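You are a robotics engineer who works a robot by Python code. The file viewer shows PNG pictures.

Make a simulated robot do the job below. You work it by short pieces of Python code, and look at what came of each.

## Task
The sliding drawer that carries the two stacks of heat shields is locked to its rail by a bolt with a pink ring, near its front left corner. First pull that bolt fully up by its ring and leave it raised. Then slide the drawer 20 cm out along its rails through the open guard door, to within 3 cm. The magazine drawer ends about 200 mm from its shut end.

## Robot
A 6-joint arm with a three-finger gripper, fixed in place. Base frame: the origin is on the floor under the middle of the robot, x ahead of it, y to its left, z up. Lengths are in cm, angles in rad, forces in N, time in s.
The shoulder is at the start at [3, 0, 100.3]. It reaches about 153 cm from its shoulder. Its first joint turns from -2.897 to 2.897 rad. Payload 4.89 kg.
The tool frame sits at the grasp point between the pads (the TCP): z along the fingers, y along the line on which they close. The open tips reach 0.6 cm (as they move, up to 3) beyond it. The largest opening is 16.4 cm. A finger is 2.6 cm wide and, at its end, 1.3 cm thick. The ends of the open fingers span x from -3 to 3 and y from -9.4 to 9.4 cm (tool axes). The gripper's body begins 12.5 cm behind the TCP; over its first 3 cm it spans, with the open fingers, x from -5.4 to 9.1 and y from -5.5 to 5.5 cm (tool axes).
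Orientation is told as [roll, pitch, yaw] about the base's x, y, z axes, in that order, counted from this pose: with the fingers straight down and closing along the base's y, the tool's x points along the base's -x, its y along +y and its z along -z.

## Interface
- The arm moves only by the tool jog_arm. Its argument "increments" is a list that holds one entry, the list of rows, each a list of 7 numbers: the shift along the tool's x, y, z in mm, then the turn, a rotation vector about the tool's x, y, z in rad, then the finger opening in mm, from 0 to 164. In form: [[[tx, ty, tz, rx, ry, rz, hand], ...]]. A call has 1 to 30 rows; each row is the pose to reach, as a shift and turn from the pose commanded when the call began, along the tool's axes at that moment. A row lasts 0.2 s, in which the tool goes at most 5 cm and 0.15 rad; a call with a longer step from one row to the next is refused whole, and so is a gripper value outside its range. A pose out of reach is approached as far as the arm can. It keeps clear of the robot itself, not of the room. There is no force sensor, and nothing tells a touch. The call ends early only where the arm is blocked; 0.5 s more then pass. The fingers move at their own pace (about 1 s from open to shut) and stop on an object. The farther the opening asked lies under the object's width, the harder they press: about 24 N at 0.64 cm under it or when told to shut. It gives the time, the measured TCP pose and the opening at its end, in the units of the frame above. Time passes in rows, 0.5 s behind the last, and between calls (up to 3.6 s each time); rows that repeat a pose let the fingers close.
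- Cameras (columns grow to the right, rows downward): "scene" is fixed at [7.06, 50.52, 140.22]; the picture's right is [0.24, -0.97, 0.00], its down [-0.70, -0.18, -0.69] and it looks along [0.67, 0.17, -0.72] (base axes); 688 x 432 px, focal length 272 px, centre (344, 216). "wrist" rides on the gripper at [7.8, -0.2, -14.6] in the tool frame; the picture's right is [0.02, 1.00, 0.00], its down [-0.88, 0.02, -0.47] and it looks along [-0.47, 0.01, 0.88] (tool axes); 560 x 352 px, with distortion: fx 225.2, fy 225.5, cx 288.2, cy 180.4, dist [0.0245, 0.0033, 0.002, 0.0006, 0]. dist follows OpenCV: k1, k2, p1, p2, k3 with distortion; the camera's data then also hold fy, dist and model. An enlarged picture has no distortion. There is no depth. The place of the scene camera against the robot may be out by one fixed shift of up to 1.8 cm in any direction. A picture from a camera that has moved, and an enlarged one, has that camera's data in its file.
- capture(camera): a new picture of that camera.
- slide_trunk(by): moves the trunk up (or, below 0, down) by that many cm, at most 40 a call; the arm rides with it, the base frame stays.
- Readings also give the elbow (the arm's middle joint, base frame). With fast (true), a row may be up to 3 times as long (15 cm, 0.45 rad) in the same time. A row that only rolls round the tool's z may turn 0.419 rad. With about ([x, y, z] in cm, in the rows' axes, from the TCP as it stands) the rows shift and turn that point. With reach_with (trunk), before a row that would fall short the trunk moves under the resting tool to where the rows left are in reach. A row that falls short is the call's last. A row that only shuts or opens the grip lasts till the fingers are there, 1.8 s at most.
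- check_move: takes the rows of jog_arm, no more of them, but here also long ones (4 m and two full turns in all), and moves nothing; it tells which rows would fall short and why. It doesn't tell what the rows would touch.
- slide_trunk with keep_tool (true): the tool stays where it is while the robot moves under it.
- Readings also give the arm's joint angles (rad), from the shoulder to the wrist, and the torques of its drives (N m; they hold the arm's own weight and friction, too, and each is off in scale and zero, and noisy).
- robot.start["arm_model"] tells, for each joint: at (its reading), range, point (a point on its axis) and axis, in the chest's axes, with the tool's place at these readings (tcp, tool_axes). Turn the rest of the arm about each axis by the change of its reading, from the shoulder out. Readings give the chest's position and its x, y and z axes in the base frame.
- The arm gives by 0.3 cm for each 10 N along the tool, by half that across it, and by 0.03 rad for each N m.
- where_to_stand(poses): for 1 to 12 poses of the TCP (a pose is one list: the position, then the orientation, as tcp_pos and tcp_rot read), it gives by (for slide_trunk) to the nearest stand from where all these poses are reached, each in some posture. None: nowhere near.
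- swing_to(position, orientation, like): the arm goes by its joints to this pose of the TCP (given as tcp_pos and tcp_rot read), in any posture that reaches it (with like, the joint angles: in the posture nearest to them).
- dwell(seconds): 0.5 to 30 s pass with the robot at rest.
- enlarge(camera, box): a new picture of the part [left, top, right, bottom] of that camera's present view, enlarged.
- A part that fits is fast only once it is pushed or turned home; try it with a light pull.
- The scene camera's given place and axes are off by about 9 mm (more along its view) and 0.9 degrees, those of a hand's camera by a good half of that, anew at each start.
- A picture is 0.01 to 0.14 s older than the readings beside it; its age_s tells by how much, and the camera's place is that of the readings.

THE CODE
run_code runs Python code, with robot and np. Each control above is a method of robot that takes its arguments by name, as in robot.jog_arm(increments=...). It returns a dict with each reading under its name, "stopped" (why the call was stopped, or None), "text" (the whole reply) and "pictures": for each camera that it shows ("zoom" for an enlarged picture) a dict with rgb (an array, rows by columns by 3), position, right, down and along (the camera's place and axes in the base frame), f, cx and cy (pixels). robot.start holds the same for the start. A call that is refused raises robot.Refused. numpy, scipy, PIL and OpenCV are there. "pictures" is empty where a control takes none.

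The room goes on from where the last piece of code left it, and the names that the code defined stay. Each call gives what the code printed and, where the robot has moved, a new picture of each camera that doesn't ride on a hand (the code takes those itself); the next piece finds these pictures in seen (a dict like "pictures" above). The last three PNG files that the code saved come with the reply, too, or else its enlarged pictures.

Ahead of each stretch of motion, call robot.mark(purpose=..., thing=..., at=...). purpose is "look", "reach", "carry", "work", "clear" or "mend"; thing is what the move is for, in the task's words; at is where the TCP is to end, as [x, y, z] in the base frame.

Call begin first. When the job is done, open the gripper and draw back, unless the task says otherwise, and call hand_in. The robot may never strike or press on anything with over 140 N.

Request:
begin()

```text
The code runs in /workdir/runs/start0.
time_s: 0.0
tcp_pos: [72.81, -1.41, 98.19]
tcp_rot: [0.0, 0.002, 0.0]
finger_gap: 16.35
joint angles: [0.021, 0.239, 0.0, 2.154, 0.0, 1.571, -0.023]
joint torques: [-0.25, -36.97, 0.37, -28.81, -0.35, -0.3, -0.05]
elbow: [17.17, -0.38, 158.02]
trunk travel left (down, up): [-5.0, 34.0]
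chest position: [0.05, 0.07, 100.29]
chest axes: [[1.0, 0.0004, 0.0], [-0.0004, 1.0, 0.0], [0.0, 0.0, 1.0]]
at 0 s; pictures: scene
```

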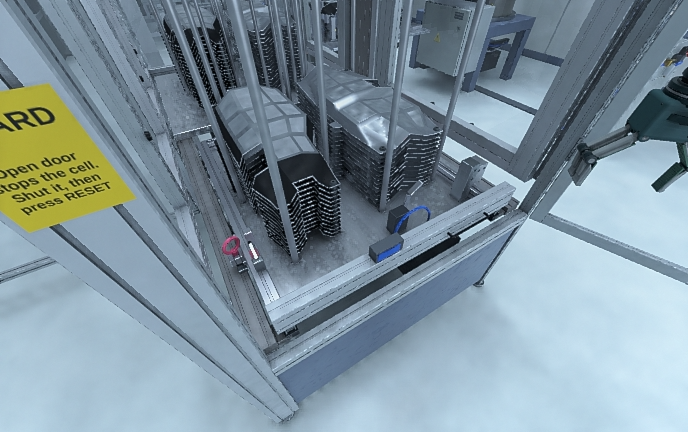

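```python
print(robot.start.keys())
print(robot.start['arm_model'])
for k,v in robot.start['pictures'].items(): print(k,{a:b for a,b in v.items() if a!='rgb'})
from PIL import Image
def sv(p,n): Image.fromarray(p['rgb']).save(n)
r=robot.capture(camera='wrist'); w0=r['pictures']['wrist']; print({a:b for a,b in w0.items() if a!='rgb'})
Image.fromarray(w0['rgb']).resize((1120,704),Image.LANCZOS).save('w0.png')
r=robot.enlarge(camera='scene',box=[195,205,310,300]); z1=r['pictures']['zoom']; sv(z1,'z1.png'); print({a:b for a,b in z1.items() if a!='rgb'}, z1['rgb'].shape)
r=robot.enlarge(camera='scene',box=[230,130,560,380]); z2=r['pictures']['zoom']; sv(z2,'z2.png'); print({a:b for a,b in z2.items() if a!='rgb'}, z2['rgb'].shape)
```

```text
dict_keys(['stopped', 'text', 'time_s', 'tcp_pos', 'tcp_rot', 'finger_gap', 'joint angles', 'joint torques', 'elbow', 'trunk travel left (down, up)', 'chest position', 'chest axes', 'pictures', 'arm_model'])
{'at': [0.02147, 0.23963, 0.0, 2.15304, 0.0, 1.5708, -0.02182], 'range': [[-2.86234, 2.86234], [-0.90757, 1.46608], [0.0, 0.0], [0.48869, 2.9147], [-2.86234, 2.86234], [-2.00713, 2.00713], [-3.00197, 3.00197]], 'point': [[3.0, 0.0, -17.8], [3.0, 0.0, 0.0], [7.22, -0.09, 17.28], [17.07, -0.3, 57.59], [62.76, -1.29, 27.49], [72.76, -1.5, 27.49], [72.76, -1.5, 20.99]], 'axis': [[0.0, 0.0, -1.0], [0.0, 0.0, 0.0], [0.0, 0.0, 0.0], [0.0, 0.0, 0.0], [0.9998, -0.0215, 0.0], [0.0215, 0.9998, 0.0], [0.0, 0.0, -1.0]], 'slides': [False, False, False, False, False, False, False], 'tcp': [72.76, -1.5, -2.21], 'tool_axes': [[-1.0, -0.0004, 0.0], [-0.0004, 1.0, 0.0], [0.0, 0.0, -1.0]]}
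scene {'position': array([  7.06,  50.52, 140.22]), 'right': array([ 0.2431, -0.97  ,  0.    ]), 'down': array([-0.7019, -0.1759, -0.6902]), 'along': array([ 0.6695,  0.1678, -0.7236]), 'f': 272.5, 'cx': 344.0, 'cy': 216.0, 'age_s': 0.1}
wrist {'position': array([ 64.94,  -1.68, 112.72]), 'right': array([-0.022 ,  0.9998,  0.0015]), 'down': array([0.881 , 0.0187, 0.4727]), 'along': array([ 0.4726,  0.0117, -0.8812]), 'f': 225.2, 'cx': 288.2, 'cy': 180.4, 'fy': 225.5, 'dist': array([0.0245, 0.0033, 0.002 , 0.0006, 0.    ]), 'model': 'radial', 'age_s': 0.049}
{'position': array([ 64.94,  -1.68, 112.72]), 'right': array([-0.022 ,  0.9998,  0.0015]), 'down': array([0.881 , 0.0187, 0.4727]), 'along': array([ 0.4726,  0.0117, -0.8812]), 'f': 225.2, 'cx': 288.2, 'cy': 180.4, 'fy': 225.5, 'dist': array([0.0245, 0.0033, 0.002 , 0.0006, 0.    ]), 'model': 'radial', 'age_s': 0.049}
{'position': array([  7.06,  50.52, 140.22]), 'right': array([ 0.2431, -0.97  ,  0.    ]), 'down': array([-0.7019, -0.1759, -0.6902]), 'along': array([ 0.6695,  0.1678, -0.7236]), 'f': 1239.1, 'cx': 760.1, 'cy': 50.0, 'age_s': 0.1} (432, 688, 3)
{'position': array([  7.06,  50.52, 140.22]), 'right': array([ 0.2431, -0.97  ,  0.    ]), 'down': array([-0.7019, -0.1759, -0.6902]), 'along': array([ 0.6695,  0.1678, -0.7236]), 'f': 470.9, 'cx': 255.9, 'cy': 148.6, 'age_s': 0.1} (432, 688, 3)
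at 0 s; pictures: w0.png, z1.png, z2.png
```

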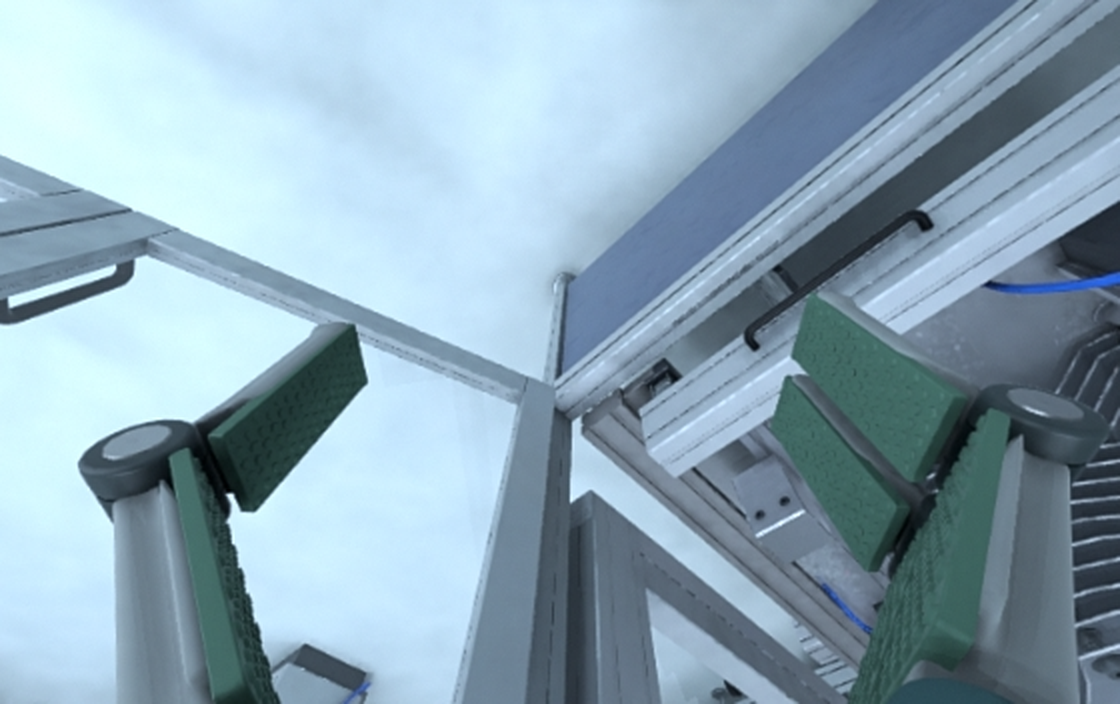

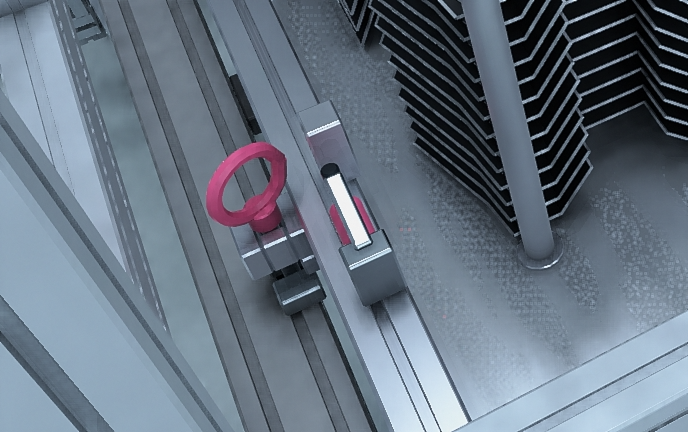

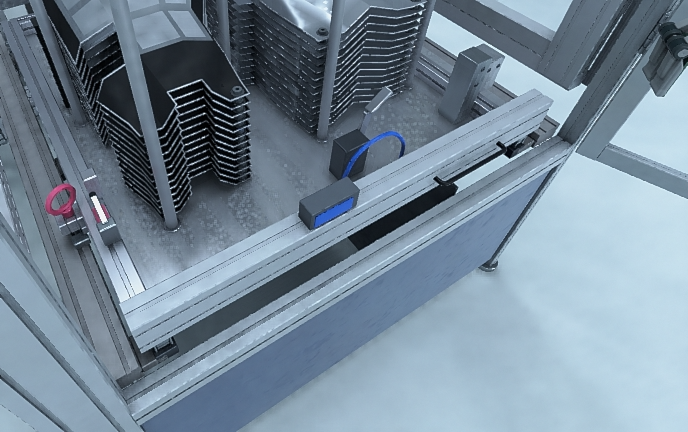

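```python
import cv2
def Z(cam,box,n=None):
    r=robot.enlarge(camera=cam,box=box); z=r['pictures']['zoom']
    if n: sv(z,n)
    return z
def ray(p,u,v):
    if 'dist' in p and p['dist'] is not None:
        K=np.array([[p['f'],0,p['cx']],[0,p.get('fy',p['f']),p['cy']],[0,0,1.]])
        x,y=cv2.undistortPoints(np.array([[[u,v]]],float),K,np.array(p['dist']))[0,0]
    else:
        x=(u-p['cx'])/p['f']; y=(v-p['cy'])/p.get('fy',p['f'])
    d=np.array(p['along'])+x*np.array(p['right'])+y*np.array(p['down'])
    return np.array(p['position'],float),d/np.linalg.norm(d)
def tri(*obs):
    A=np.zeros((3,3));b=np.zeros(3);R=[]
    for p,u,v in obs:
        o,d=ray(p,u,v);M=np.eye(3)-np.outer(d,d);A+=M;b+=M@o;R.append((o,M))
    X=np.linalg.solve(A,b)
    return X,[round(float(np.linalg.norm(M@(X-o))),2) for o,M in R]
def onz(p,u,v,z):
    o,d=ray(p,u,v);return o+d*(z-o[2])/d[2]
def proj(p,X):
    d=np.array(X,float)-p['position'];x=d@p['right']/(d@p['along']);y=d@p['down']/(d@p['along'])
    if 'dist' in p and p['dist'] is not None:
        k1,k2,p1,p2,k3=p['dist'];r2=x*x+y*y;k=1+k1*r2+k2*r2*r2
        x,y=x*k+2*p1*x*y+p2*(r2+2*x*x),y*k+p1*(r2+2*y*y)+2*p2*x*y
    return np.array([p['cx']+p['f']*x,p['cy']+p.get('fy',p['f'])*y])
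np.set_printoptions(precision=2,suppress=True)
s0=robot.start['pictures']['scene']
za=Z('scene',[425,170,545,250],'a.png')
zb=Z('wrist',[300,80,500,250],'b.png')
zc=Z('scene',[205,222,285,282],'c.png')
print({a:b for a,b in zb.items() if a!='rgb'},zb['rgb'].shape)
```

```text
{'position': array([ 64.94,  -1.68, 112.72]), 'right': array([-0.02,  1.  ,  0.  ]), 'down': array([0.88, 0.02, 0.47]), 'along': array([ 0.47,  0.01, -0.88]), 'f': 465.5, 'cx': 54.1, 'cy': 206.7, 'age_s': 0.049} (350, 560, 3)
at 0 s; pictures: a.png, b.png, c.png
```

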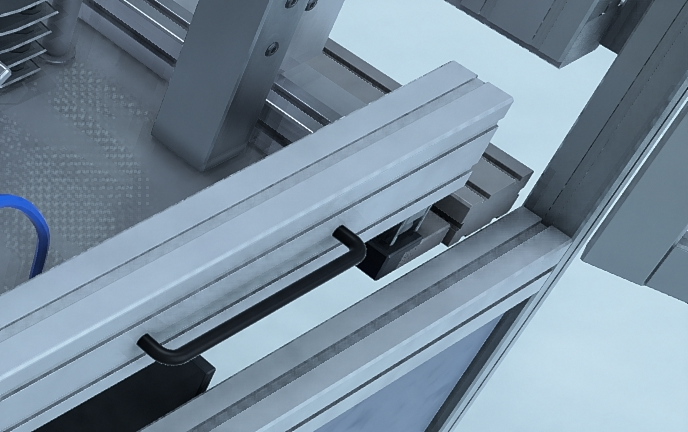

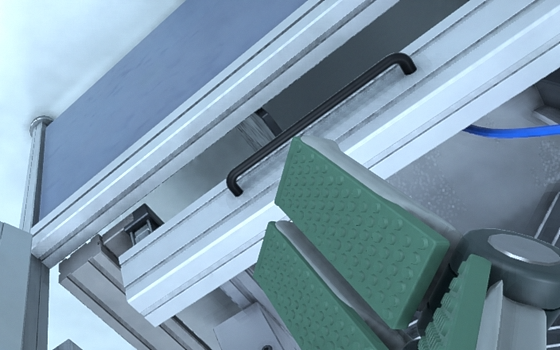

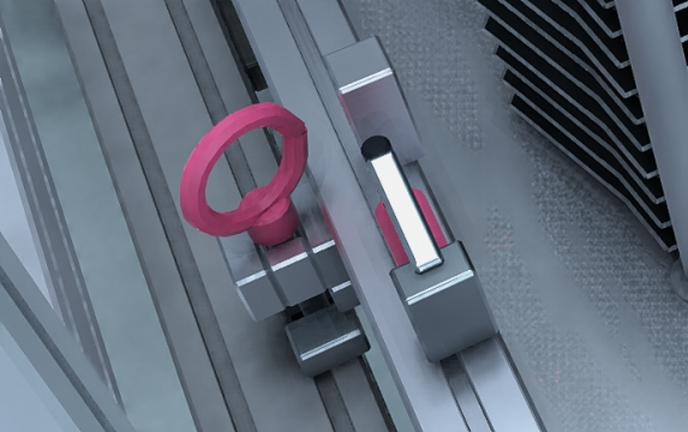

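```python
print('footR',tri((za,341,232),(zb,237,193)))
print('footL',tri((za,145,341),(zb,411,70)))
print('backtop',tri((za,455,60),(zb,155,327)))
print('fronttop',tri((za,513,98),(zb,128,302)))
print('frontbot',tri((za,468,182),(zb,119,258)))
print('foot',tri((z2,489,266),(zb,42,121)))
zd=Z('scene',[240,270,340,370],'a.png')
ze=Z('scene',[120,60,340,300],'b.png')
zf=Z('wrist',[380,60,560,200],'c.png')
```

```text
footR (array([86.18, 17.9 , 69.53]), [0.1, 0.1])
footL (array([73.19, 30.87, 69.7 ]), [0.08, 0.08])
backtop (array([100.84,  10.4 ,  73.95]), [0.29, 0.29])
fronttop (array([97.45,  7.11, 73.91]), [0.31, 0.31])
frontbot (array([96.87,  7.04, 66.49]), [0.31, 0.31])
foot (array([99.79, -3.48,  4.81]), [0.26, 0.26])
at 0 s; pictures: a.png, b.png, c.png
```

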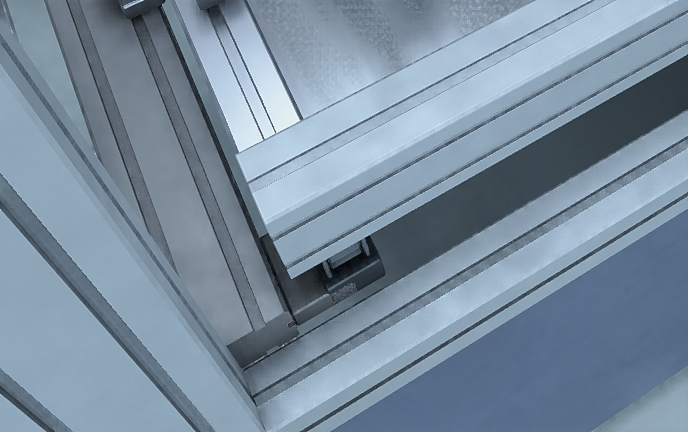

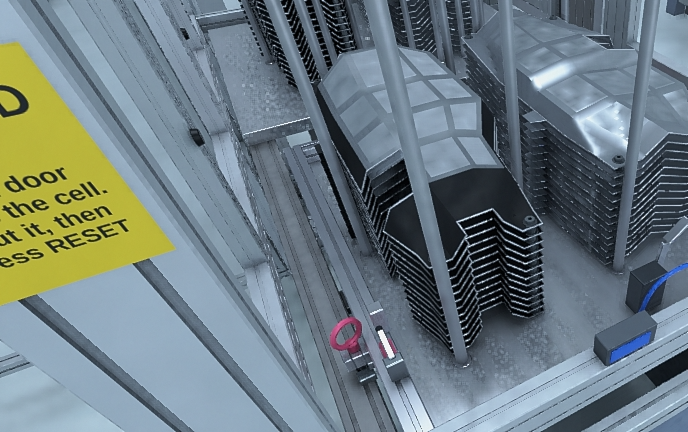

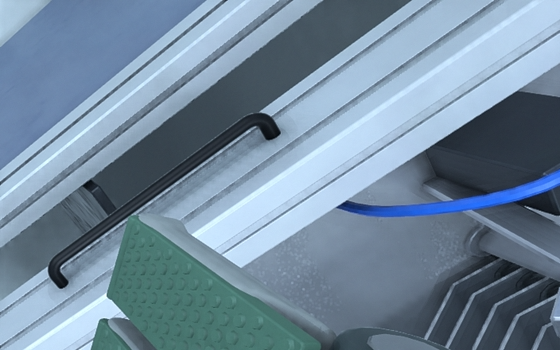

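```python
for n,(p,u,v) in dict(bl=(zd,236,154),fl=(zd,270,236),br=(za,455,60),fr=(za,513,98)).items(): print(n,onz(p,u,v,73.9))
FL=onz(zd,270,236,73.9);FR=onz(za,513,98,73.9)
e=(FL-FR);print(np.linalg.norm(e),np.degrees(np.arctan2(e[1],e[0])));e/=np.linalg.norm(e)
n_in=np.array([e[1],-e[0],0]);print(e,n_in)
def D(X): d=np.array(X)-FL; return np.array([d@n_in,d@e,X[2]])
print('bar bottom left', [D(onz(zd,291,277,z)) for z in (64,65,66,67)])
for z in (66,68,70,72,74,76,78,80):
    print(z,'ring c',onz(zc,244,169,z),D(onz(zc,244,169,z)),'stem',D(onz(zc,272,232,z)), 'side', D(onz(zd,236,150,z)),D(onz(zd,180,0,z)))
for z in (55,58,60,62,64,66):
    print(z,'post',D(onz(zd,258,428,z)),D(onz(zd,243,370,z)),'rpost',D(onz(za,572,240,z)),D(onz(za,524,206,z)))
print(tri((za,572,240),(zb,32,250)),D(tri((za,572,240),(zb,32,250))[0]))
print('cam',D(s0['position']),'shoulder',D([3,0,100]),'tcp',D(robot.start['tcp_pos']))
```

```text
bl [32.74 77.81 73.9 ]
fl [28.72 73.82 73.9 ]
br [101.39  10.35  73.9 ]
fr [97.94  7.1  73.9 ]
96.14057781562947 136.05589657431216
[-0.72  0.69  0.  ] [0.69 0.72 0.  ]
bar bottom left [array([ 1.59, -0.06, 64.  ]), array([ 1.15, -0.07, 65.  ]), array([ 0.72, -0.08, 66.  ]), array([ 0.28, -0.08, 67.  ])]
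66 ring c [ 52.89 101.72  66.  ] [36.85  1.96 66.  ] stem [32.53  1.91 66.  ] side [10.39 -0.17 66.  ] [23.62 -0.86 66.  ]
68 ring c [ 51.65 100.34  68.  ] [35.    1.89 68.  ] stem [30.8   1.84 68.  ] side [ 9.25 -0.18 68.  ] [22.13 -0.86 68.  ]
70 ring c [50.42 98.96 70.  ] [33.15  1.82 70.  ] stem [29.07  1.78 70.  ] side [ 8.11 -0.19 70.  ] [20.63 -0.85 70.  ]
72 ring c [49.18 97.58 72.  ] [31.3   1.75 72.  ] stem [27.33  1.71 72.  ] side [ 6.98 -0.2  72.  ] [19.14 -0.84 72.  ]
74 ring c [47.95 96.2  74.  ] [29.45  1.69 74.  ] stem [25.6   1.64 74.  ] side [ 5.84 -0.22 74.  ] [17.65 -0.83 74.  ]
76 ring c [46.71 94.82 76.  ] [27.6   1.62 76.  ] stem [23.86  1.58 76.  ] side [ 4.7  -0.23 76.  ] [16.15 -0.82 76.  ]
78 ring c [45.48 93.44 78.  ] [25.75  1.55 78.  ] stem [22.13  1.51 78.  ] side [ 3.57 -0.24 78.  ] [14.66 -0.82 78.  ]
80 ring c [44.24 92.06 80.  ] [23.9   1.48 80.  ] stem [20.4   1.44 80.  ] side [ 2.43 -0.25 80.  ] [13.17 -0.81 80.  ]
55 post [-2.34  5.55 55.  ] [ 1.52  5.1  55.  ] rpost [  -4.25 -111.66   55.  ] [   0.19 -111.9    55.  ]
58 post [-3.37  5.33 58.  ] [ 0.35  4.9  58.  ] rpost [  -5.22 -107.75   58.  ] [  -0.94 -107.98   58.  ]
60 post [-4.07  5.19 60.  ] [-0.44  4.77 60.  ] rpost [  -5.86 -105.14   60.  ] [  -1.69 -105.37   60.  ]
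62 post [-4.76  5.04 62.  ] [-1.22  4.63 62.  ] rpost [  -6.51 -102.53   62.  ] [  -2.44 -102.75   62.  ]
64 post [-5.45  4.9  64.  ] [-2.   4.5 64. ] rpost [ -7.16 -99.93  64.  ] [  -3.19 -100.14   64.  ]
66 post [-6.14  4.76 66.  ] [-2.78  4.37 66.  ] rpost [ -7.8  -97.32  66.  ] [ -3.94 -97.53  66.  ]
(array([100.45,  -3.69,  59.63]), [0.28, 0.28]) [  -6.03 -105.43   59.63]
cam [-31.81  -0.57 140.22] shoulder [-71.   -32.71 100.  ] tcp [-23.57 -83.95  98.19]
at 0 s; pictures: none, as the robot has not moved
```

```python
zg=Z('scene',[90,0,330,150],'a.png')
zh=Z('scene',[130,130,320,250],'b.png')
zi=Z('scene',[150,240,360,432],'c.png')
```

```text
at 0 s; pictures: a.png, b.png, c.png
```

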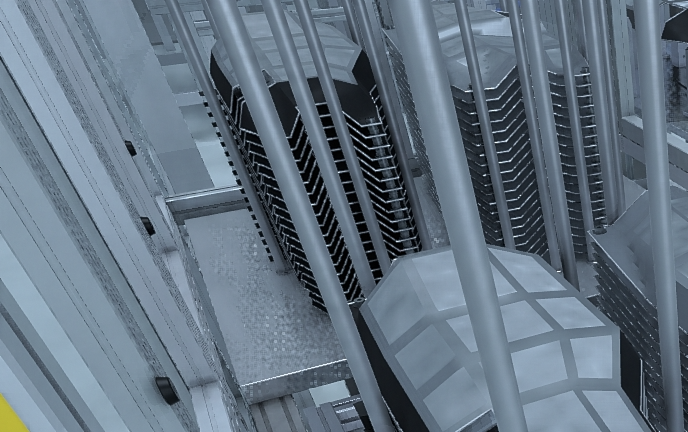

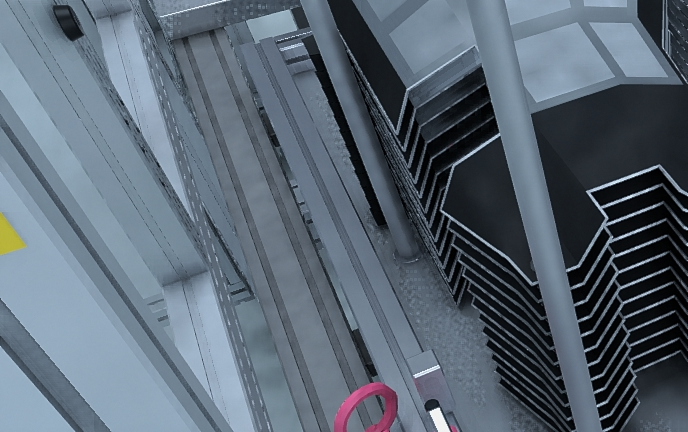

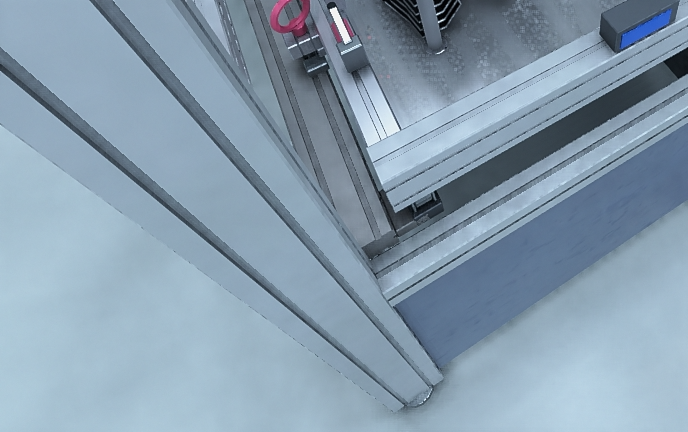

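```python
for n,(p,u,v,zs) in dict(postfoot_r=(zi,443,378,(3,5,8)),postfoot_l=(zi,399,411,(3,5,8)),rod=(z1,540,255,(62,64,66,68)),rod2=(zh,406,255,(62,64,66,68)),wallrail=(zh,207,272,(40,50,60,66)),wallrail2=(zh,163,285,(40,50,60,66)),railL=(zd,226,345,(60,62,64)),railR=(zd,288,312,(60,62,64)),blk=(zc,406,300,(70,72,74)),blkb=(zc,428,362,(66,68,70)),housing=(zc,238,285,(68,70,72)),key=(zc,304,360,(64,66,68)),keyb=(zc,308,377,(62,64,66))).items():
    print(n,[D(onz(p,u,v,z)) for z in zs])
# ring mask
def pink(p):
    a=p['rgb'].astype(float);return (a[...,0]>1.35*a[...,1]+5)&(a[...,0]>70)
m=pink(zc);m[:,325:]=0
Image.fromarray((m*255).astype(np.uint8)).save('a.png')
```

```text
postfoot_r [array([-4.54,  4.47,  3.  ]), array([-4.94,  4.4 ,  5.  ]), array([-5.54,  4.29,  8.  ])]
postfoot_l [array([-4.81, 13.29,  3.  ]), array([-5.2 , 13.09,  5.  ]), array([-5.79, 12.79,  8.  ])]
rod [array([ 22.15, -14.72,  62.  ]), array([ 20.77, -14.36,  64.  ]), array([ 19.39, -14.  ,  66.  ]), array([ 18.01, -13.63,  68.  ])]
rod2 [array([61.51, -8.58, 62.  ]), array([59.12, -8.38, 64.  ]), array([56.74, -8.17, 66.  ]), array([54.35, -7.97, 68.  ])]
wallrail [array([99.62, 15.03, 40.  ]), array([86.51, 13.48, 50.  ]), array([73.39, 11.92, 60.  ]), array([65.52, 10.98, 66.  ])]
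wallrail2 [array([100.14,  20.95,  40.  ]), array([86.97, 18.8 , 50.  ]), array([73.81, 16.65, 60.  ]), array([65.91, 15.37, 66.  ])]
railL [array([ 1.56,  5.15, 60.  ]), array([ 0.73,  5.01, 62.  ]), array([-0.11,  4.87, 64.  ])]
railR [array([ 1.35,  1.  , 60.  ]), array([ 0.53,  0.96, 62.  ]), array([-0.3 ,  0.92, 64.  ])]
blk [array([22.56, -2.  , 70.  ]), array([21.01, -1.96, 72.  ]), array([19.47, -1.92, 74.  ])]
blkb [array([22.04, -1.82, 66.  ]), array([20.59, -1.79, 68.  ]), array([19.14, -1.76, 70.  ])]
housing [array([28.77,  3.95, 68.  ]), array([27.09,  3.82, 70.  ]), array([25.42,  3.7 , 72.  ])]
key [array([26.54,  2.83, 64.  ]), array([25.01,  2.74, 66.  ]), array([23.48,  2.65, 68.  ])]
keyb [array([27.09,  3.04, 62.  ]), array([25.58,  2.94, 64.  ]), array([24.08,  2.85, 66.  ])]
at 0 s; pictures: a.png
```

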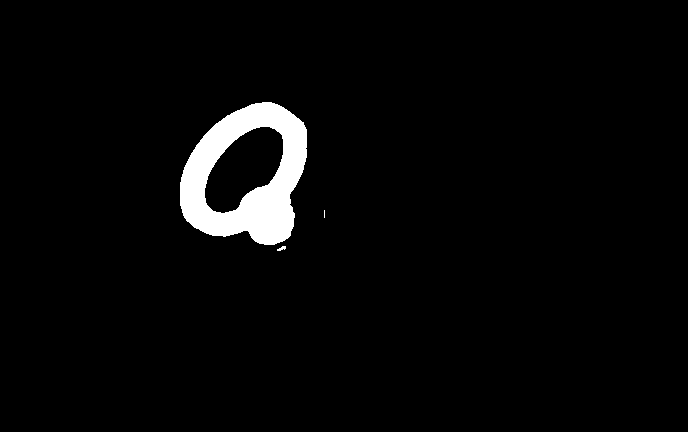

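```python
from scipy.optimize import least_squares
def contour_pts(m,excl=None):
    cs,_=cv2.findContours(m.astype(np.uint8),cv2.RETR_LIST,cv2.CHAIN_APPROX_NONE)
    P=np.vstack([c[:,0] for c in cs if len(c)>40]).astype(float)
    if excl: P=P[[not excl(*q) for q in P]]
    return P
P=contour_pts(m,lambda u,v:(u>232 and v>180))
def ringres(p,P,C,psi,R,r):
    t=np.linspace(0,2*np.pi,240,endpoint=False)
    a=np.array([np.cos(psi),np.sin(psi),0])
    Q=C+R*(np.outer(np.cos(t),a)+np.outer(np.sin(t),[0,0,1]))
    o=np.array(p['position']);Ds=np.array([ray(p,*q)[1] for q in P])
    V=Q-o; d2=(V**2).sum(1)[None]-(Ds@V.T)**2
    return np.sqrt(np.maximum(d2.min(1),0))-r
P=P[::3]
for psi0 in (0,60,100,135,170):
    f=lambda x: ringres(zc,P,np.array([x[0],x[1],75.]),x[2],x[3],x[4])
    s=least_squares(f,[47.3,95.5,np.radians(psi0),2.6,0.5]);print(s.x,np.degrees(s.x[2]),np.sqrt(np.mean(s.fun**2)),D([s.x[0],s.x[1],75]))
```

```text
[47.33 95.47 -0.35  2.52  0.47] -20.027896060401645 0.025836573678008044 [28.5   1.63 75.  ]
[ 9.23 53.16  0.88 65.31  0.  ] 50.686738076153254 7.234050655465265e-08 [-28.4  -0.3  75. ]
[45.93 92.66  1.48  5.3   0.58] 84.73609304042479 0.3645612918741289 [25.51  0.68 75.  ]
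[47.33 95.47  2.79  2.52  0.47] 159.9721213057429 0.02583657367882742 [28.5   1.63 75.  ]
[47.33 95.47  2.79  2.52  0.47] 159.97210703322554 0.025836573677959874 [28.5   1.63 75.  ]
at 0 s; pictures: none, as the robot has not moved
```

```python
zj=Z('scene',[205,80,365,270],'a.png')
for z in (80,85,88,90,95):
    print(z,[D(onz(zh,u,v,z)) for u,v in [(441,212),(452,166),(407,92),(532,285),(588,190)]],D(onz(z2,247,92,z)))
print([D(onz(z2,249,180,z)) for z in (64,66,68)])
print([D(onz(z1,415,143,z)) for z in (64,66,68)])
print([D(onz(z1,520,235,z)) for z in (64,66,68)])
# top view of scene on plane z=90
def topview(p,z,rng=(-20,80,-60,25),s=8):
    a=np.arange(rng[1],rng[0],-1/s);b=np.arange(rng[3],rng[2],-1/s)
    A,B=np.meshgrid(a,b,indexing='ij');X=FL[None,None]+A[...,None]*n_in+B[...,None]*e;X[...,2]=z
    d=X-p['position'];w=d@p['along'];u=p['cx']+p['f']*(d@p['right'])/w;v=p['cy']+p['f']*(d@p['down'])/w
    return cv2.remap(p['rgb'],u.astype(np.float32),v.astype(np.float32),cv2.INTER_CUBIC)
Image.fromarray(topview(s0,66)).save('b.png')
```

```text
80 [array([ 44.09, -11.35,  80.  ]), array([ 50.24, -14.57,  80.  ]), array([ 65.18, -14.79,  80.  ]), array([ 30.49, -14.84,  80.  ]), array([ 39.75, -24.39,  80.  ])] [ 31.1  -37.76  80.  ]
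85 [array([ 37.79, -10.45,  85.  ]), array([ 43.43, -13.41,  85.  ]), array([ 57.13, -13.61,  85.  ]), array([ 25.31, -13.66,  85.  ]), array([ 33.81, -22.41,  85.  ])] [ 25.87 -34.67  85.  ]
88 [array([34.01, -9.92, 88.  ]), array([ 39.34, -12.71,  88.  ]), array([ 52.3, -12.9,  88. ]), array([ 22.21, -12.95,  88.  ]), array([ 30.24, -21.23,  88.  ])] [ 22.74 -32.82  88.  ]
90 [array([31.48, -9.56, 90.  ]), array([ 36.62, -12.24,  90.  ]), array([ 49.08, -12.43,  90.  ]), array([ 20.14, -12.47,  90.  ]), array([ 27.86, -20.43,  90.  ])] [ 20.65 -31.59  90.  ]
95 [array([25.18, -8.67, 95.  ]), array([ 29.8 , -11.08,  95.  ]), array([ 41.02, -11.25,  95.  ]), array([ 14.97, -11.29,  95.  ]), array([ 21.92, -18.46,  95.  ])] [ 15.43 -28.5   95.  ]
[array([ 22.88, -33.02,  64.  ]), array([ 21.45, -32.17,  66.  ]), array([ 20.01, -31.32,  68.  ])]
[array([ 35.71, -10.46,  64.  ]), array([ 33.94, -10.2 ,  66.  ]), array([32.17, -9.94, 68.  ])]
[array([ 23.18, -13.85,  64.  ]), array([ 21.74, -13.5 ,  66.  ]), array([ 20.3 , -13.15,  68.  ])]
at 0 s; pictures: a.png, b.png
```

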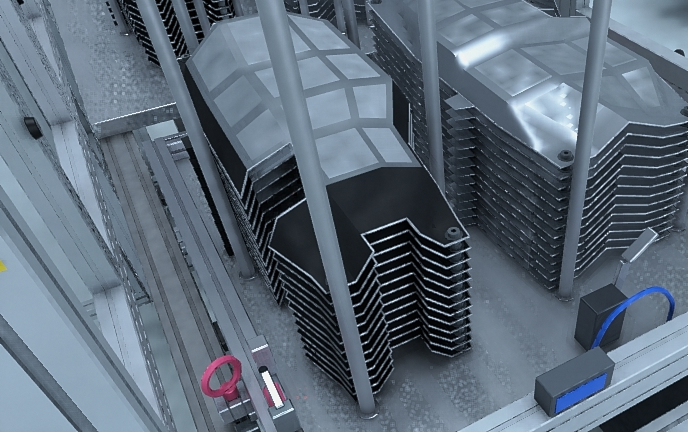

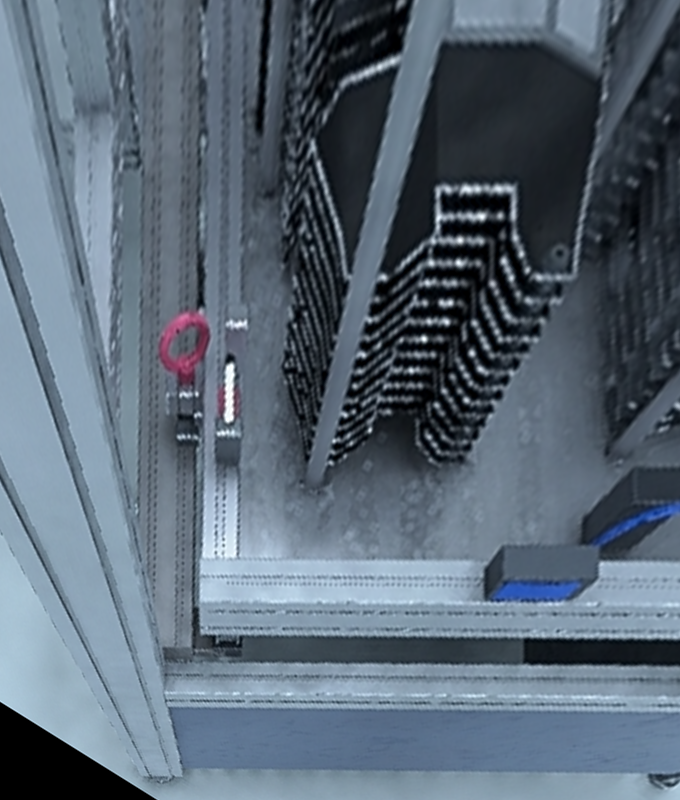

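```python
from scipy.spatial.transform import Rotation as Rot, Slerp
R0=np.diag([-1.,1,-1])
def Rof(rpy): return Rot.from_euler('xyz',rpy).as_matrix()@R0
def rpy(R): return Rot.from_matrix(R@R0.T).as_euler('xyz')
def B(d,l,z): X=FL+d*n_in+l*e; X=X.copy(); X[2]=z; return X
def toolR(az,tilt):
    # y closes along azimuth az; fingers lean by tilt toward az
    a=np.array([np.cos(np.radians(az)),np.sin(np.radians(az)),0]);t=np.radians(tilt)
    z=a*np.sin(t)+np.array([0,0,-np.cos(t)]);y=a*np.cos(t)+np.array([0,0,np.sin(t)])
    return np.column_stack([np.cross(y,z),y,z])
cmd=dict(p=np.array(robot.start['tcp_pos'],float),R=Rof(robot.start['tcp_rot']),g=164.)
def rows_of(poses):
    return [[*(10*cmd['R'].T@(p-cmd['p'])),*Rot.from_matrix(cmd['R'].T@R).as_rotvec(),float(g)] for p,R,g in poses]
def ease(n):
    t=np.arange(1,n+1)/n; return (1-np.cos(np.pi*t))/2*0.6+0.4*t
def line(p,R,g,n):
    sl=Slerp([0,1],Rot.from_matrix([cmd['R'],R]))
    return [(cmd['p']+(p-cmd['p'])*s,sl(min(s,1)).as_matrix(),cmd['g']+(g-cmd['g'])*s) for s in ease(n)]
def show(r):
    print({k:r[k] for k in ('stopped','time_s','tcp_pos','tcp_rot','finger_gap','joint angles','joint torques','elbow')}); print('D',D(r['tcp_pos']))
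def go(poses):
    rows=[[float(x) for x in q] for q in rows_of(poses)]
    r=robot.jog_arm(increments=[rows]); p,R,g=poses[-1]; cmd.update(p=np.array(p,float),R=R,g=g); show(r)
    print('err',np.array(r['tcp_pos'])-p,Rot.from_matrix(Rof(r['tcp_rot'])@R.T).as_rotvec().round(4).tolist())
    return r
def chk(poses): print(robot.check_move(increments=[[[float(x) for x in q] for q in rows_of(poses)]])['text'])
Rg=toolR(70,30);print(Rg,rpy(Rg))
P1=B(-8,-15,98);print(P1)
path=line(P1,Rg,50,21)
print(np.max([np.linalg.norm(a[0]-b[0]) for a,b in zip(path,path[1:])]))
chk(path+[(B(19,-2.5,93),Rg,50),(B(28,1.4,79),Rg,50)])
zk=Z('scene',[540,50,688,220],'a.png')
```

```text
[[-0.94  0.3   0.17]
 [ 0.34  0.81  0.47]
 [ 0.    0.5  -0.87]] [ 0.52  0.   -0.35]
[33.97 57.65 98.  ]
4.515892743316127
would fall short: row 22, 23 (row 22: the arm would meet the robot's body; short by 17.9 cm and 0.0 rad; another posture of the arm reaches the last pose; with reach_with the robot looks for a place from which the rows are in reach)
at 0 s; pictures: scene, a.png
```

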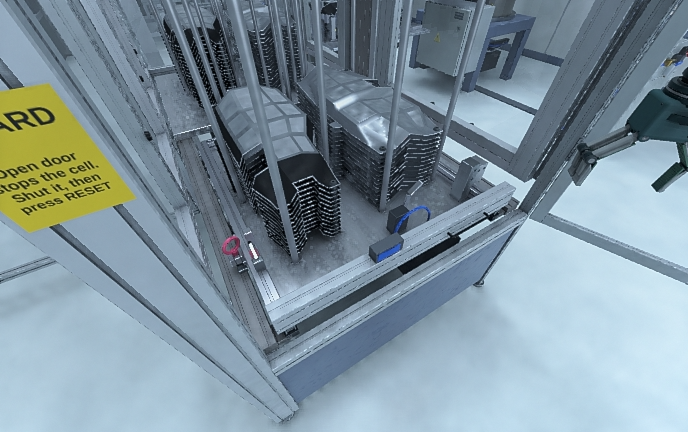

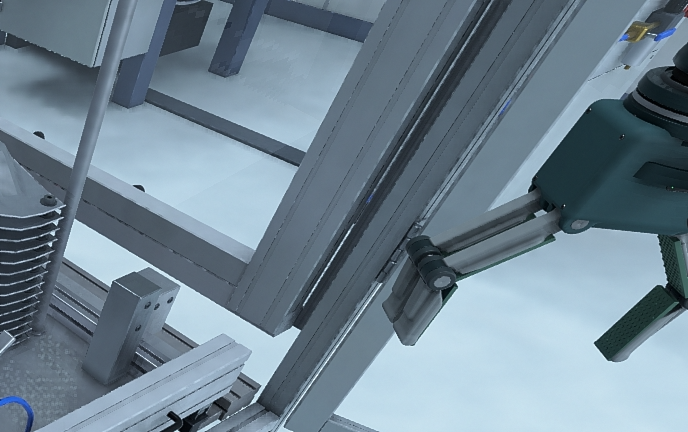

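```python
def ck(poses):
    r=robot.check_move(increments=[[[float(x) for x in q] for q in rows_of(poses)]]); return r
r=ck([(P1,Rg,50)]);print({k:v for k,v in r.items() if k!='pictures'})
G=B(28,1.4,79)
for az,t in ((70,30),(70,15),(70,0),(70,45),(250,0),(250,-30),(160,0),(-20,0)):
    R=toolR(az,t)
    ps=[(P1,R,50)]+[(P1+(B(19,-2.5,93)-P1)*s,R,50) for s in (.2,.4,.6,.8,1)]+[(G,R,50)]
    print(az,t,ck(ps)['text'])
    print('   ',robot.where_to_stand(poses=[[*map(float,G),*map(float,rpy(R))]])['text'])
```

```text
{'stopped': None, 'text': 'every row is in reach', 'every row is in reach': ''}
70 30 would fall short: row 4, 5, 6, 7 (row 4: the arm would meet the robot's body; short by 5.8 cm and 0.0 rad; another posture of the arm reaches the last pose; with reach_with the robot looks for a place from which the rows are in reach)
    by: 0.0
70 15 would fall short: row 3, 4, 5, 6, 7 (row 3: the arm would meet the robot's body; short by 4.0 cm and 0.0 rad; another posture of the arm reaches the last pose; with reach_with the robot looks for a place from which the rows are in reach)
    by: 0.0
70 0 would fall short: row 2, 3, 4, 5, 6, 7 (row 2: the arm would meet the robot's body; short by 4.3 cm and 0.0 rad; another posture of the arm reaches the last pose; with reach_with the robot looks for a place from which the rows are in reach)
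    by: 0.0
70 45 would fall short: row 4, 5, 6, 7 (row 4: the arm would meet the robot's body; short by 4.6 cm and 0.0 rad; another posture of the arm reaches the last pose; with reach_with the robot looks for a place from which the rows are in reach)
    by: 0.0
250 0 would fall short: row 2, 3, 4, 5, 6, 7 (row 2: the arm would meet the robot's body; short by 4.3 cm and 0.0 rad; another posture of the arm reaches the last pose; with reach_with the robot looks for a place from which the rows are in reach)
    by: 0.0
250 -30 would fall short: row 4, 5, 6, 7 (row 4: the arm would meet the robot's body; short by 5.8 cm and 0.0 rad; another posture of the arm reaches the last pose; with reach_with the robot looks for a place from which the rows are in reach)
    by: 0.0
160 0 would fall short: row 2, 3, 4, 5, 6, 7 (row 2: the arm would meet the robot's body; short by 4.3 cm and 0.0 rad; another posture of the arm reaches the last pose; with reach_with the robot looks for a place from which the rows are in reach)
    by: 0.0
-20 0 would fall short: row 2, 3, 4, 5, 6, 7 (row 2: the arm would meet the robot's body; short by 4.3 cm and 0.0 rad; no clear posture reaches the last pose from here; it does with the tool turned by [0.087, 0.244, 0.0] rad about the base axes; with reach_with the robot looks for a place from which the rows are in reach)
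    by: None
at 0 s; pictures: scene
```

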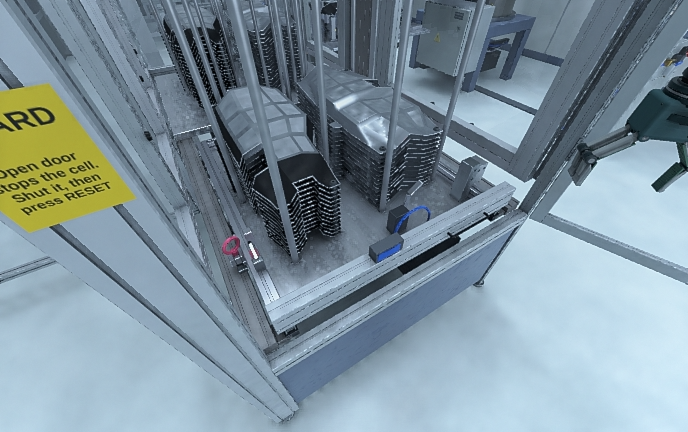

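```python
L1=np.hypot(14.073,57.59);L2=np.hypot(45.70,30.1)
def arm(p,R,zs=100.29):
    W=p-29.7*R[:,2];az=np.arctan2(W[1],W[0]-3.05);r=np.hypot(W[1],W[0]-3.05)-10;h=W[2]-zs
    d=np.hypot(r,h);a=np.arccos((L1**2+d*d-L2**2)/(2*L1*d));q2=np.arctan2(r,h)-a
    Er,Ez=L1*np.sin(q2),L1*np.cos(q2);q4=np.arctan2(r-Er,h-Ez)
    u=np.array([np.cos(az),np.sin(az),0]);S=np.array([3.05,0,zs])
    return dict(az=az,q2=q2,q4=q4,S=S,E=S+Er*u+[0,0,Ez],F=W-10*u,W=W,r=r+10)
def segd(X,A,Bb):
    t=np.clip((X-A)@(Bb-A)/((Bb-A)@(Bb-A)),0,1);return np.linalg.norm(A+t*(Bb-A)-X),t
cam=s0['position']
Q=B(19,-2.5,93)
for t,s in ((30,0.6-5.8/30),(15,0.4-4/30),(0,0.2-4.3/30),(45,0.6-4.6/30)):
    a=arm(P1+(Q-P1)*s,toolR(70,t));print(t,np.degrees(a['az']).round(1),a['r'].round(1),a['W'],a['E'],round(a['q2'],2),round(a['q4'],2),segd(cam,a['E'],a['F']),segd(cam,a['S'],a['E']))
a=arm(G,Rg);print(np.degrees(a['az']).round(1),a['r'].round(1),a['W'],a['E'],round(a['q2'],2),round(a['q4'],2),segd(cam,a['E'],a['F']),segd(cam,a['S'],a['E']))
# sweep in azimuth at several radii/heights
Rd=toolR(70,30)
import re
for zw in (100,106,112,118,124):
    out=[]
    for rw in (55,65,75,85,95):
        def Pw(azd): return np.array([3.05+rw*np.cos(np.radians(azd)),rw*np.sin(np.radians(azd)),zw])+29.7*Rd[:,2]
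        azs=[20,40]+list(range(50,78,1))
        t=ck([(Pw(z_),Rd,50) for z_ in azs])['text']
        mm=re.search(r'row (\d+)',t); out.append((rw,azs[int(mm.group(1))-1] if mm else None, 'body' in t))
    print(zw,out)
```

```text
30 61.6 62.7 [ 32.85  55.13 121.69] [  8.77  10.59 158.34] 0.2 2.3 (np.float64(22.603020538040184), np.float64(0.6874121826704966)) (np.float64(42.541306353340744), np.float64(0.8182175398870639))
15 61.9 65.6 [ 33.94  57.92 125.35] [  8.69  10.58 158.35] 0.2 2.22 (np.float64(21.198005942362617), np.float64(0.7023676978295236)) (np.float64(42.5480296691401), np.float64(0.8181180673342336))
0 62.0 67.1 [ 34.52  59.24 127.42] [  8.66  10.55 158.36] 0.2 2.17 (np.float64(20.672243833410633), np.float64(0.7081208566808285)) (np.float64(42.56999612781865), np.float64(0.8177928760244202))
45 60.9 57.8 [ 31.14  50.47 116.77] [  8.96  10.62 158.32] 0.21 2.43 (np.float64(25.288008080967355), np.float64(0.6547761680303187)) (np.float64(42.516450578388415), np.float64(0.8185850437689609))
64.3 89.9 [ 42.07  81.   104.72] [ 20.82  36.9  143.16] 0.76 2.35 (np.float64(18.459864574929032), np.float64(0.11966390387598251)) (np.float64(19.586888288414812), np.float64(1.0))
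100 [(55, 70, True), (65, None, False), (75, None, False), (85, None, False), (95, None, False)]
106 [(55, 53, True), (65, 65, True), (75, None, False), (85, None, False), (95, None, False)]
112 [(55, 55, True), (65, 53, True), (75, 68, True), (85, None, False), (95, None, False)]
118 [(55, 74, True), (65, 53, True), (75, 55, True), (85, None, False), (95, None, False)]
124 [(55, None, False), (65, 61, True), (75, 52, True), (85, 68, True), (95, None, False)]
at 0 s; pictures: scene
```

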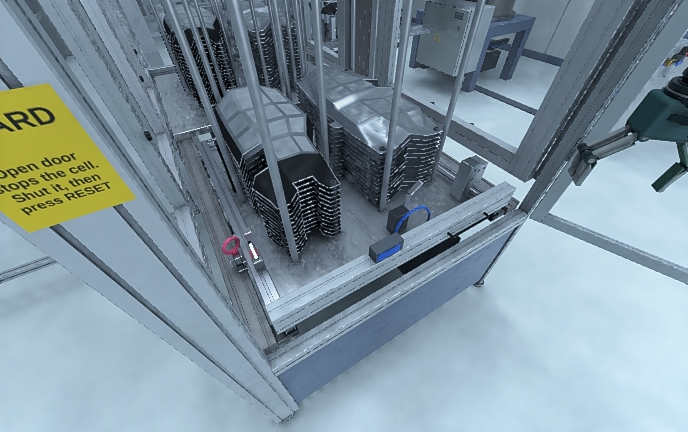

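```python
def fk(az,q2,q4,R,zs=100.29):
    r=L1*np.sin(q2)+L2*np.sin(q4)+10;z=zs+L1*np.cos(q2)+L2*np.cos(q4)
    return np.array([3.05+r*np.cos(np.radians(az)),r*np.sin(np.radians(az)),z])+29.7*R[:,2]
for q2 in (0.1,0.15,0.2,0.25,0.3,0.35,0.4,0.45,0.5,0.55,0.6,0.7):
    out=[]
    for q4 in (2.1,2.4):
        azs=[20,40]+list(range(48,104,2))
        t=ck([(fk(a_,q2,q4,Rd),Rd,50) for a_ in azs])['text']
        mm=re.search(r'row (\d+)',t); out.append((q4,azs[int(mm.group(1))-1] if mm else None))
    print(q2,out)
for X in [B(-8,-15,98),B(0,-11,96),B(5,-9,95),B(10,-6,94),B(15,-4,93),B(19,-2.5,93),B(0,-11,88),B(5,-9,88),B(10,-6,88),B(15,-4,88)]:
    a=arm(X,Rg);print(D(X),round(np.degrees(a['az']),1),round(a['q2'],2),robot.where_to_stand(poses=[[*map(float,X),*map(float,rpy(Rg))]])['text'])
```

```text
0.1 [(2.1, 70), (2.4, 78)]
0.15 [(2.1, 68), (2.4, 74)]
0.2 [(2.1, 64), (2.4, 64)]
0.25 [(2.1, 56), (2.4, 56)]
0.3 [(2.1, 52), (2.4, 54)]
0.35 [(2.1, 52), (2.4, 52)]
0.4 [(2.1, 54), (2.4, 54)]
0.45 [(2.1, 60), (2.4, 60)]
0.5 [(2.1, 70), (2.4, 70)]
0.55 [(2.1, 78), (2.4, 80)]
0.6 [(2.1, 86), (2.4, 86)]
0.7 [(2.1, 94), (2.4, 94)]
[ -8. -15.  98.] 59.4 -0.01 by: 0.0
[  0. -11.  96.] 61.4 0.16 by: 0.0
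[ 5. -9. 95.] 61.9 0.25 by: 20.0
[10. -6. 94.] 63.1 0.34 by: 10.0
[15. -4. 93.] 63.5 0.42 by: 10.0
[19.  -2.5 93. ] 63.6 0.48 by: 0.0
[  0. -11.  88.] 61.4 0.28 by: 10.0
[ 5. -9. 88.] 61.9 0.35 by: 10.0
[10. -6. 88.] 63.1 0.42 by: 10.0
[15. -4. 88.] 63.5 0.48 by: 0.0
at 0 s; pictures: scene
```

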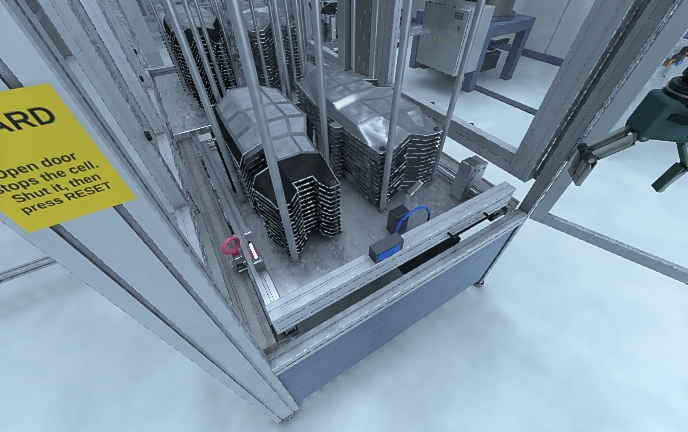

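```python
zl=Z('scene',[355,175,445,270],'a.png')
zm=Z('wrist',[470,90,560,190],'b.png')
print({a:b for a,b in zm.items() if a!='rgb'})
X,er=tri((z2,323,135),(zf,480,240));print(X,D(X),er)
for z in (74,76,78,80): print(z,[D(onz(z2,u,v,z)) for u,v in [(299,202),(346,177),(359,190),(313,216),(314,231)]])
```

```text
{'position': array([ 64.94,  -1.68, 112.72]), 'right': array([-0.02,  1.  ,  0.  ]), 'down': array([0.88, 0.02, 0.47]), 'along': array([ 0.47,  0.01, -0.88]), 'f': 804.7, 'cx': -462.5, 'cy': 317.4, 'age_s': 0.049}
[82.25 54.12 67.18] [ 22.96 -52.21  67.18] [0.01, 0.01]
74 [array([  6.79, -33.59,  74.  ]), array([  6.88, -44.25,  74.  ]), array([  3.27, -44.28,  74.  ]), array([  3.08, -33.87,  74.  ]), array([  0.55, -32.19,  74.  ])]
76 [array([  5.62, -32.59,  76.  ]), array([  5.71, -42.93,  76.  ]), array([  2.21, -42.96,  76.  ]), array([  2.03, -32.87,  76.  ]), array([ -0.42, -31.24,  76.  ])]
78 [array([  4.45, -31.59,  78.  ]), array([  4.54, -41.61,  78.  ]), array([  1.15, -41.64,  78.  ]), array([  0.98, -31.86,  78.  ]), array([ -1.4 , -30.28,  78.  ])]
80 [array([  3.29, -30.59,  80.  ]), array([  3.37, -40.3 ,  80.  ]), array([  0.09, -40.32,  80.  ]), array([ -0.08, -30.86,  80.  ]), array([ -2.38, -29.33,  80.  ])]
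at 0 s; pictures: a.png, b.png
```

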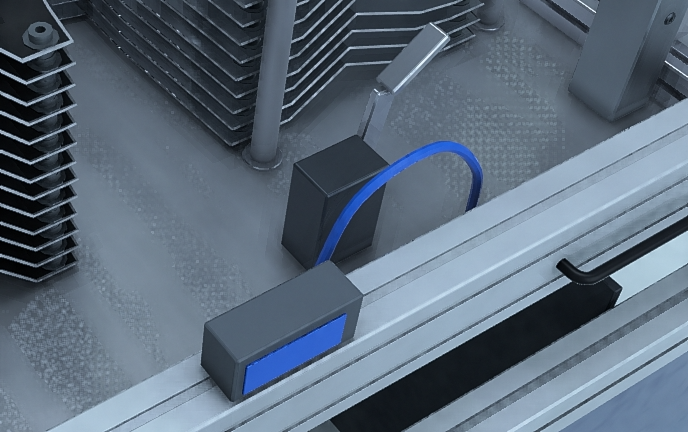

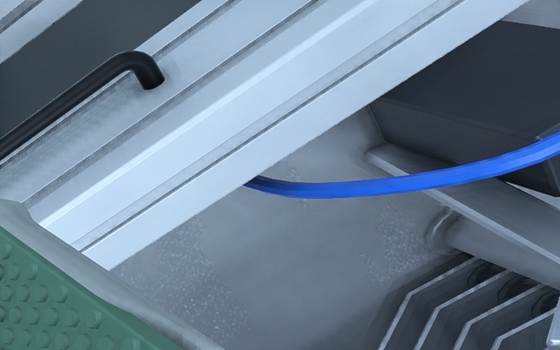

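```python
def cyl(az,r,z): return np.array([3.05+r*np.cos(np.radians(az)),r*np.sin(np.radians(az)),z])
def sm(x): x=np.clip(x,0,1); return x*x*(3-2*x)
R1=toolR(70,8)
sl=Slerp([0,1],Rot.from_matrix([cmd['R'],R1]))
az0=np.degrees(np.arctan2(cmd['p'][1],cmd['p'][0]-3.05));r0=np.hypot(cmd['p'][1],cmd['p'][0]-3.05)
path=[]
for s in ease(25):
    s=min(s,1);k=sm((s-0.35)/0.65)
    path.append((cyl(az0+(61.5-az0)*s,r0+(80.5-r0)*k,98.19+(85-98.19)*k),sl(s).as_matrix(),164+(50-164)*sm(s*1.3)))
for p,R,g in path[10:]:
    a=arm(p,R);print(D(p),round(np.degrees(a['az']),1),round(a['q2'],3))
print(np.max([np.linalg.norm(a[0]-b[0]) for a,b in zip(path,path[1:])]))
print(ck(path+[(B(19,-2.5,87),toolR(70,22),50),(G,Rg,50)])['text'])
```

```text
[ -5.47 -57.77  97.77] 24.0 0.233
[ -3.48 -54.11  96.95] 27.3 0.247
[ -1.44 -50.34  95.79] 30.6 0.269
[  0.59 -46.47  94.4 ] 34.0 0.297
[  2.48 -42.5   92.88] 37.3 0.328
[  4.17 -38.49  91.33] 40.5 0.359
[  5.56 -34.48  89.86] 43.6 0.389
[  6.63 -30.56  88.53] 46.6 0.415
[  7.35 -26.81  87.41] 49.4 0.438
[  7.74 -23.3   86.52] 52.0 0.455
[  7.83 -20.11  85.86] 54.4 0.468
[  7.69 -17.29  85.42] 56.5 0.476
[  7.4  -14.87  85.15] 58.3 0.48
[  7.02 -12.88  85.03] 59.8 0.482
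[  6.63 -11.31  85.  ] 61.0 0.481
4.651671773418141
every row is in reach
at 0 s; pictures: scene
```

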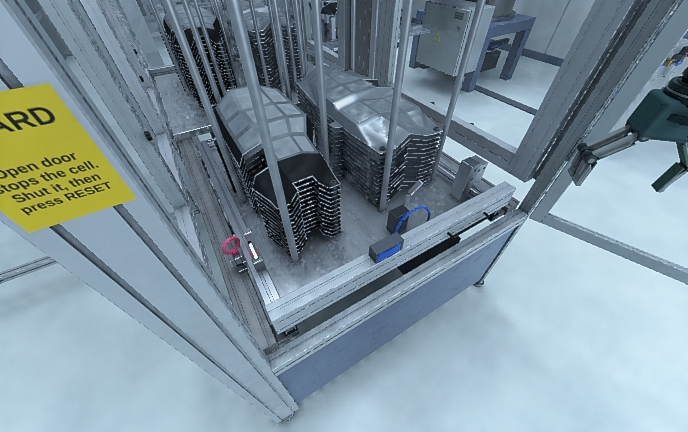

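```python
robot.mark(purpose='reach',thing='pink ring of the bolt',at=[float(x) for x in path[-1][0]])
r=go(path)
w1=robot.capture(camera='wrist')['pictures']['wrist']
Image.fromarray(w1['rgb']).resize((1120,704),Image.LANCZOS).save('w.png')
print(r['chest position'],r['trunk travel left (down, up)'])
print(proj(w1,B(28.5,1.6,75)))
```

```text
{'stopped': None, 'time_s': 5.5, 'tcp_pos': [41.27, 70.44, 84.97], 'tcp_rot': [0.138, -0.007, -0.353], 'finger_gap': 5.05, 'joint angles': [-1.068, 0.48, 0.0, 2.354, 0.014, 1.435, 1.417], 'joint torques': [-0.37, -45.24, 0.64, -25.6, -0.64, -0.9, 0.0], 'elbow': [16.06, 24.03, 152.96]}
D [  6.27 -11.38  84.97]
err [-0.19 -0.3  -0.03] [-0.0039, -0.006, -0.0039]
[0.04, 0.06, 100.29] [-5.0, 34.0]
[493.09 110.71]
at 6 s; pictures: scene, w.png
```

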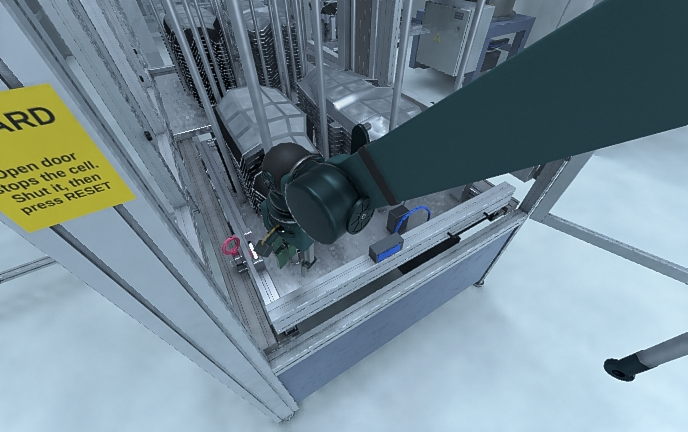

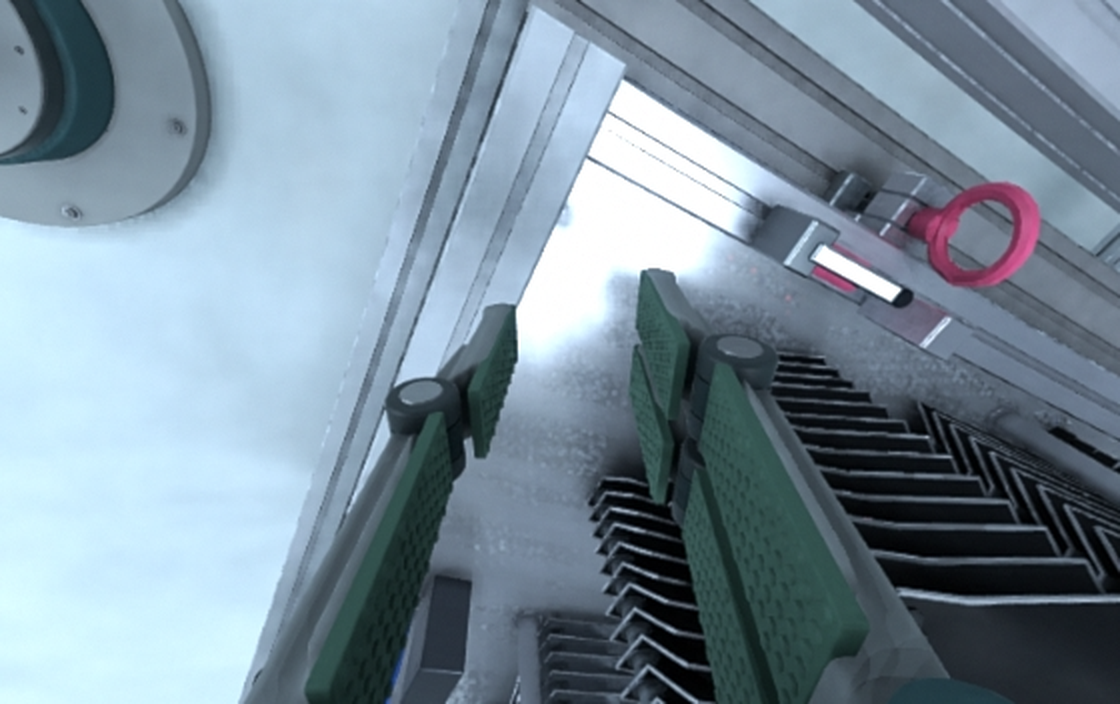

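```python
zn=Z('wrist',[400,60,540,180],'a.png')
zo=Z('wrist',[380,0,560,150],'b.png')
zp=Z('scene',[210,100,430,290],'c.png')
m2=pink(zn)
print({a:b for a,b in zn.items() if a!='rgb'})
```

```text
{'position': array([32.98, 71.23, 99.14]), 'right': array([0.32, 0.94, 0.14]), 'down': array([ 0.81, -0.34,  0.48]), 'along': array([ 0.49, -0.04, -0.87]), 'f': 664.6, 'cx': -242.0, 'cy': 351.3, 'age_s': 0.023}
at 6 s; pictures: a.png, b.png, c.png
```

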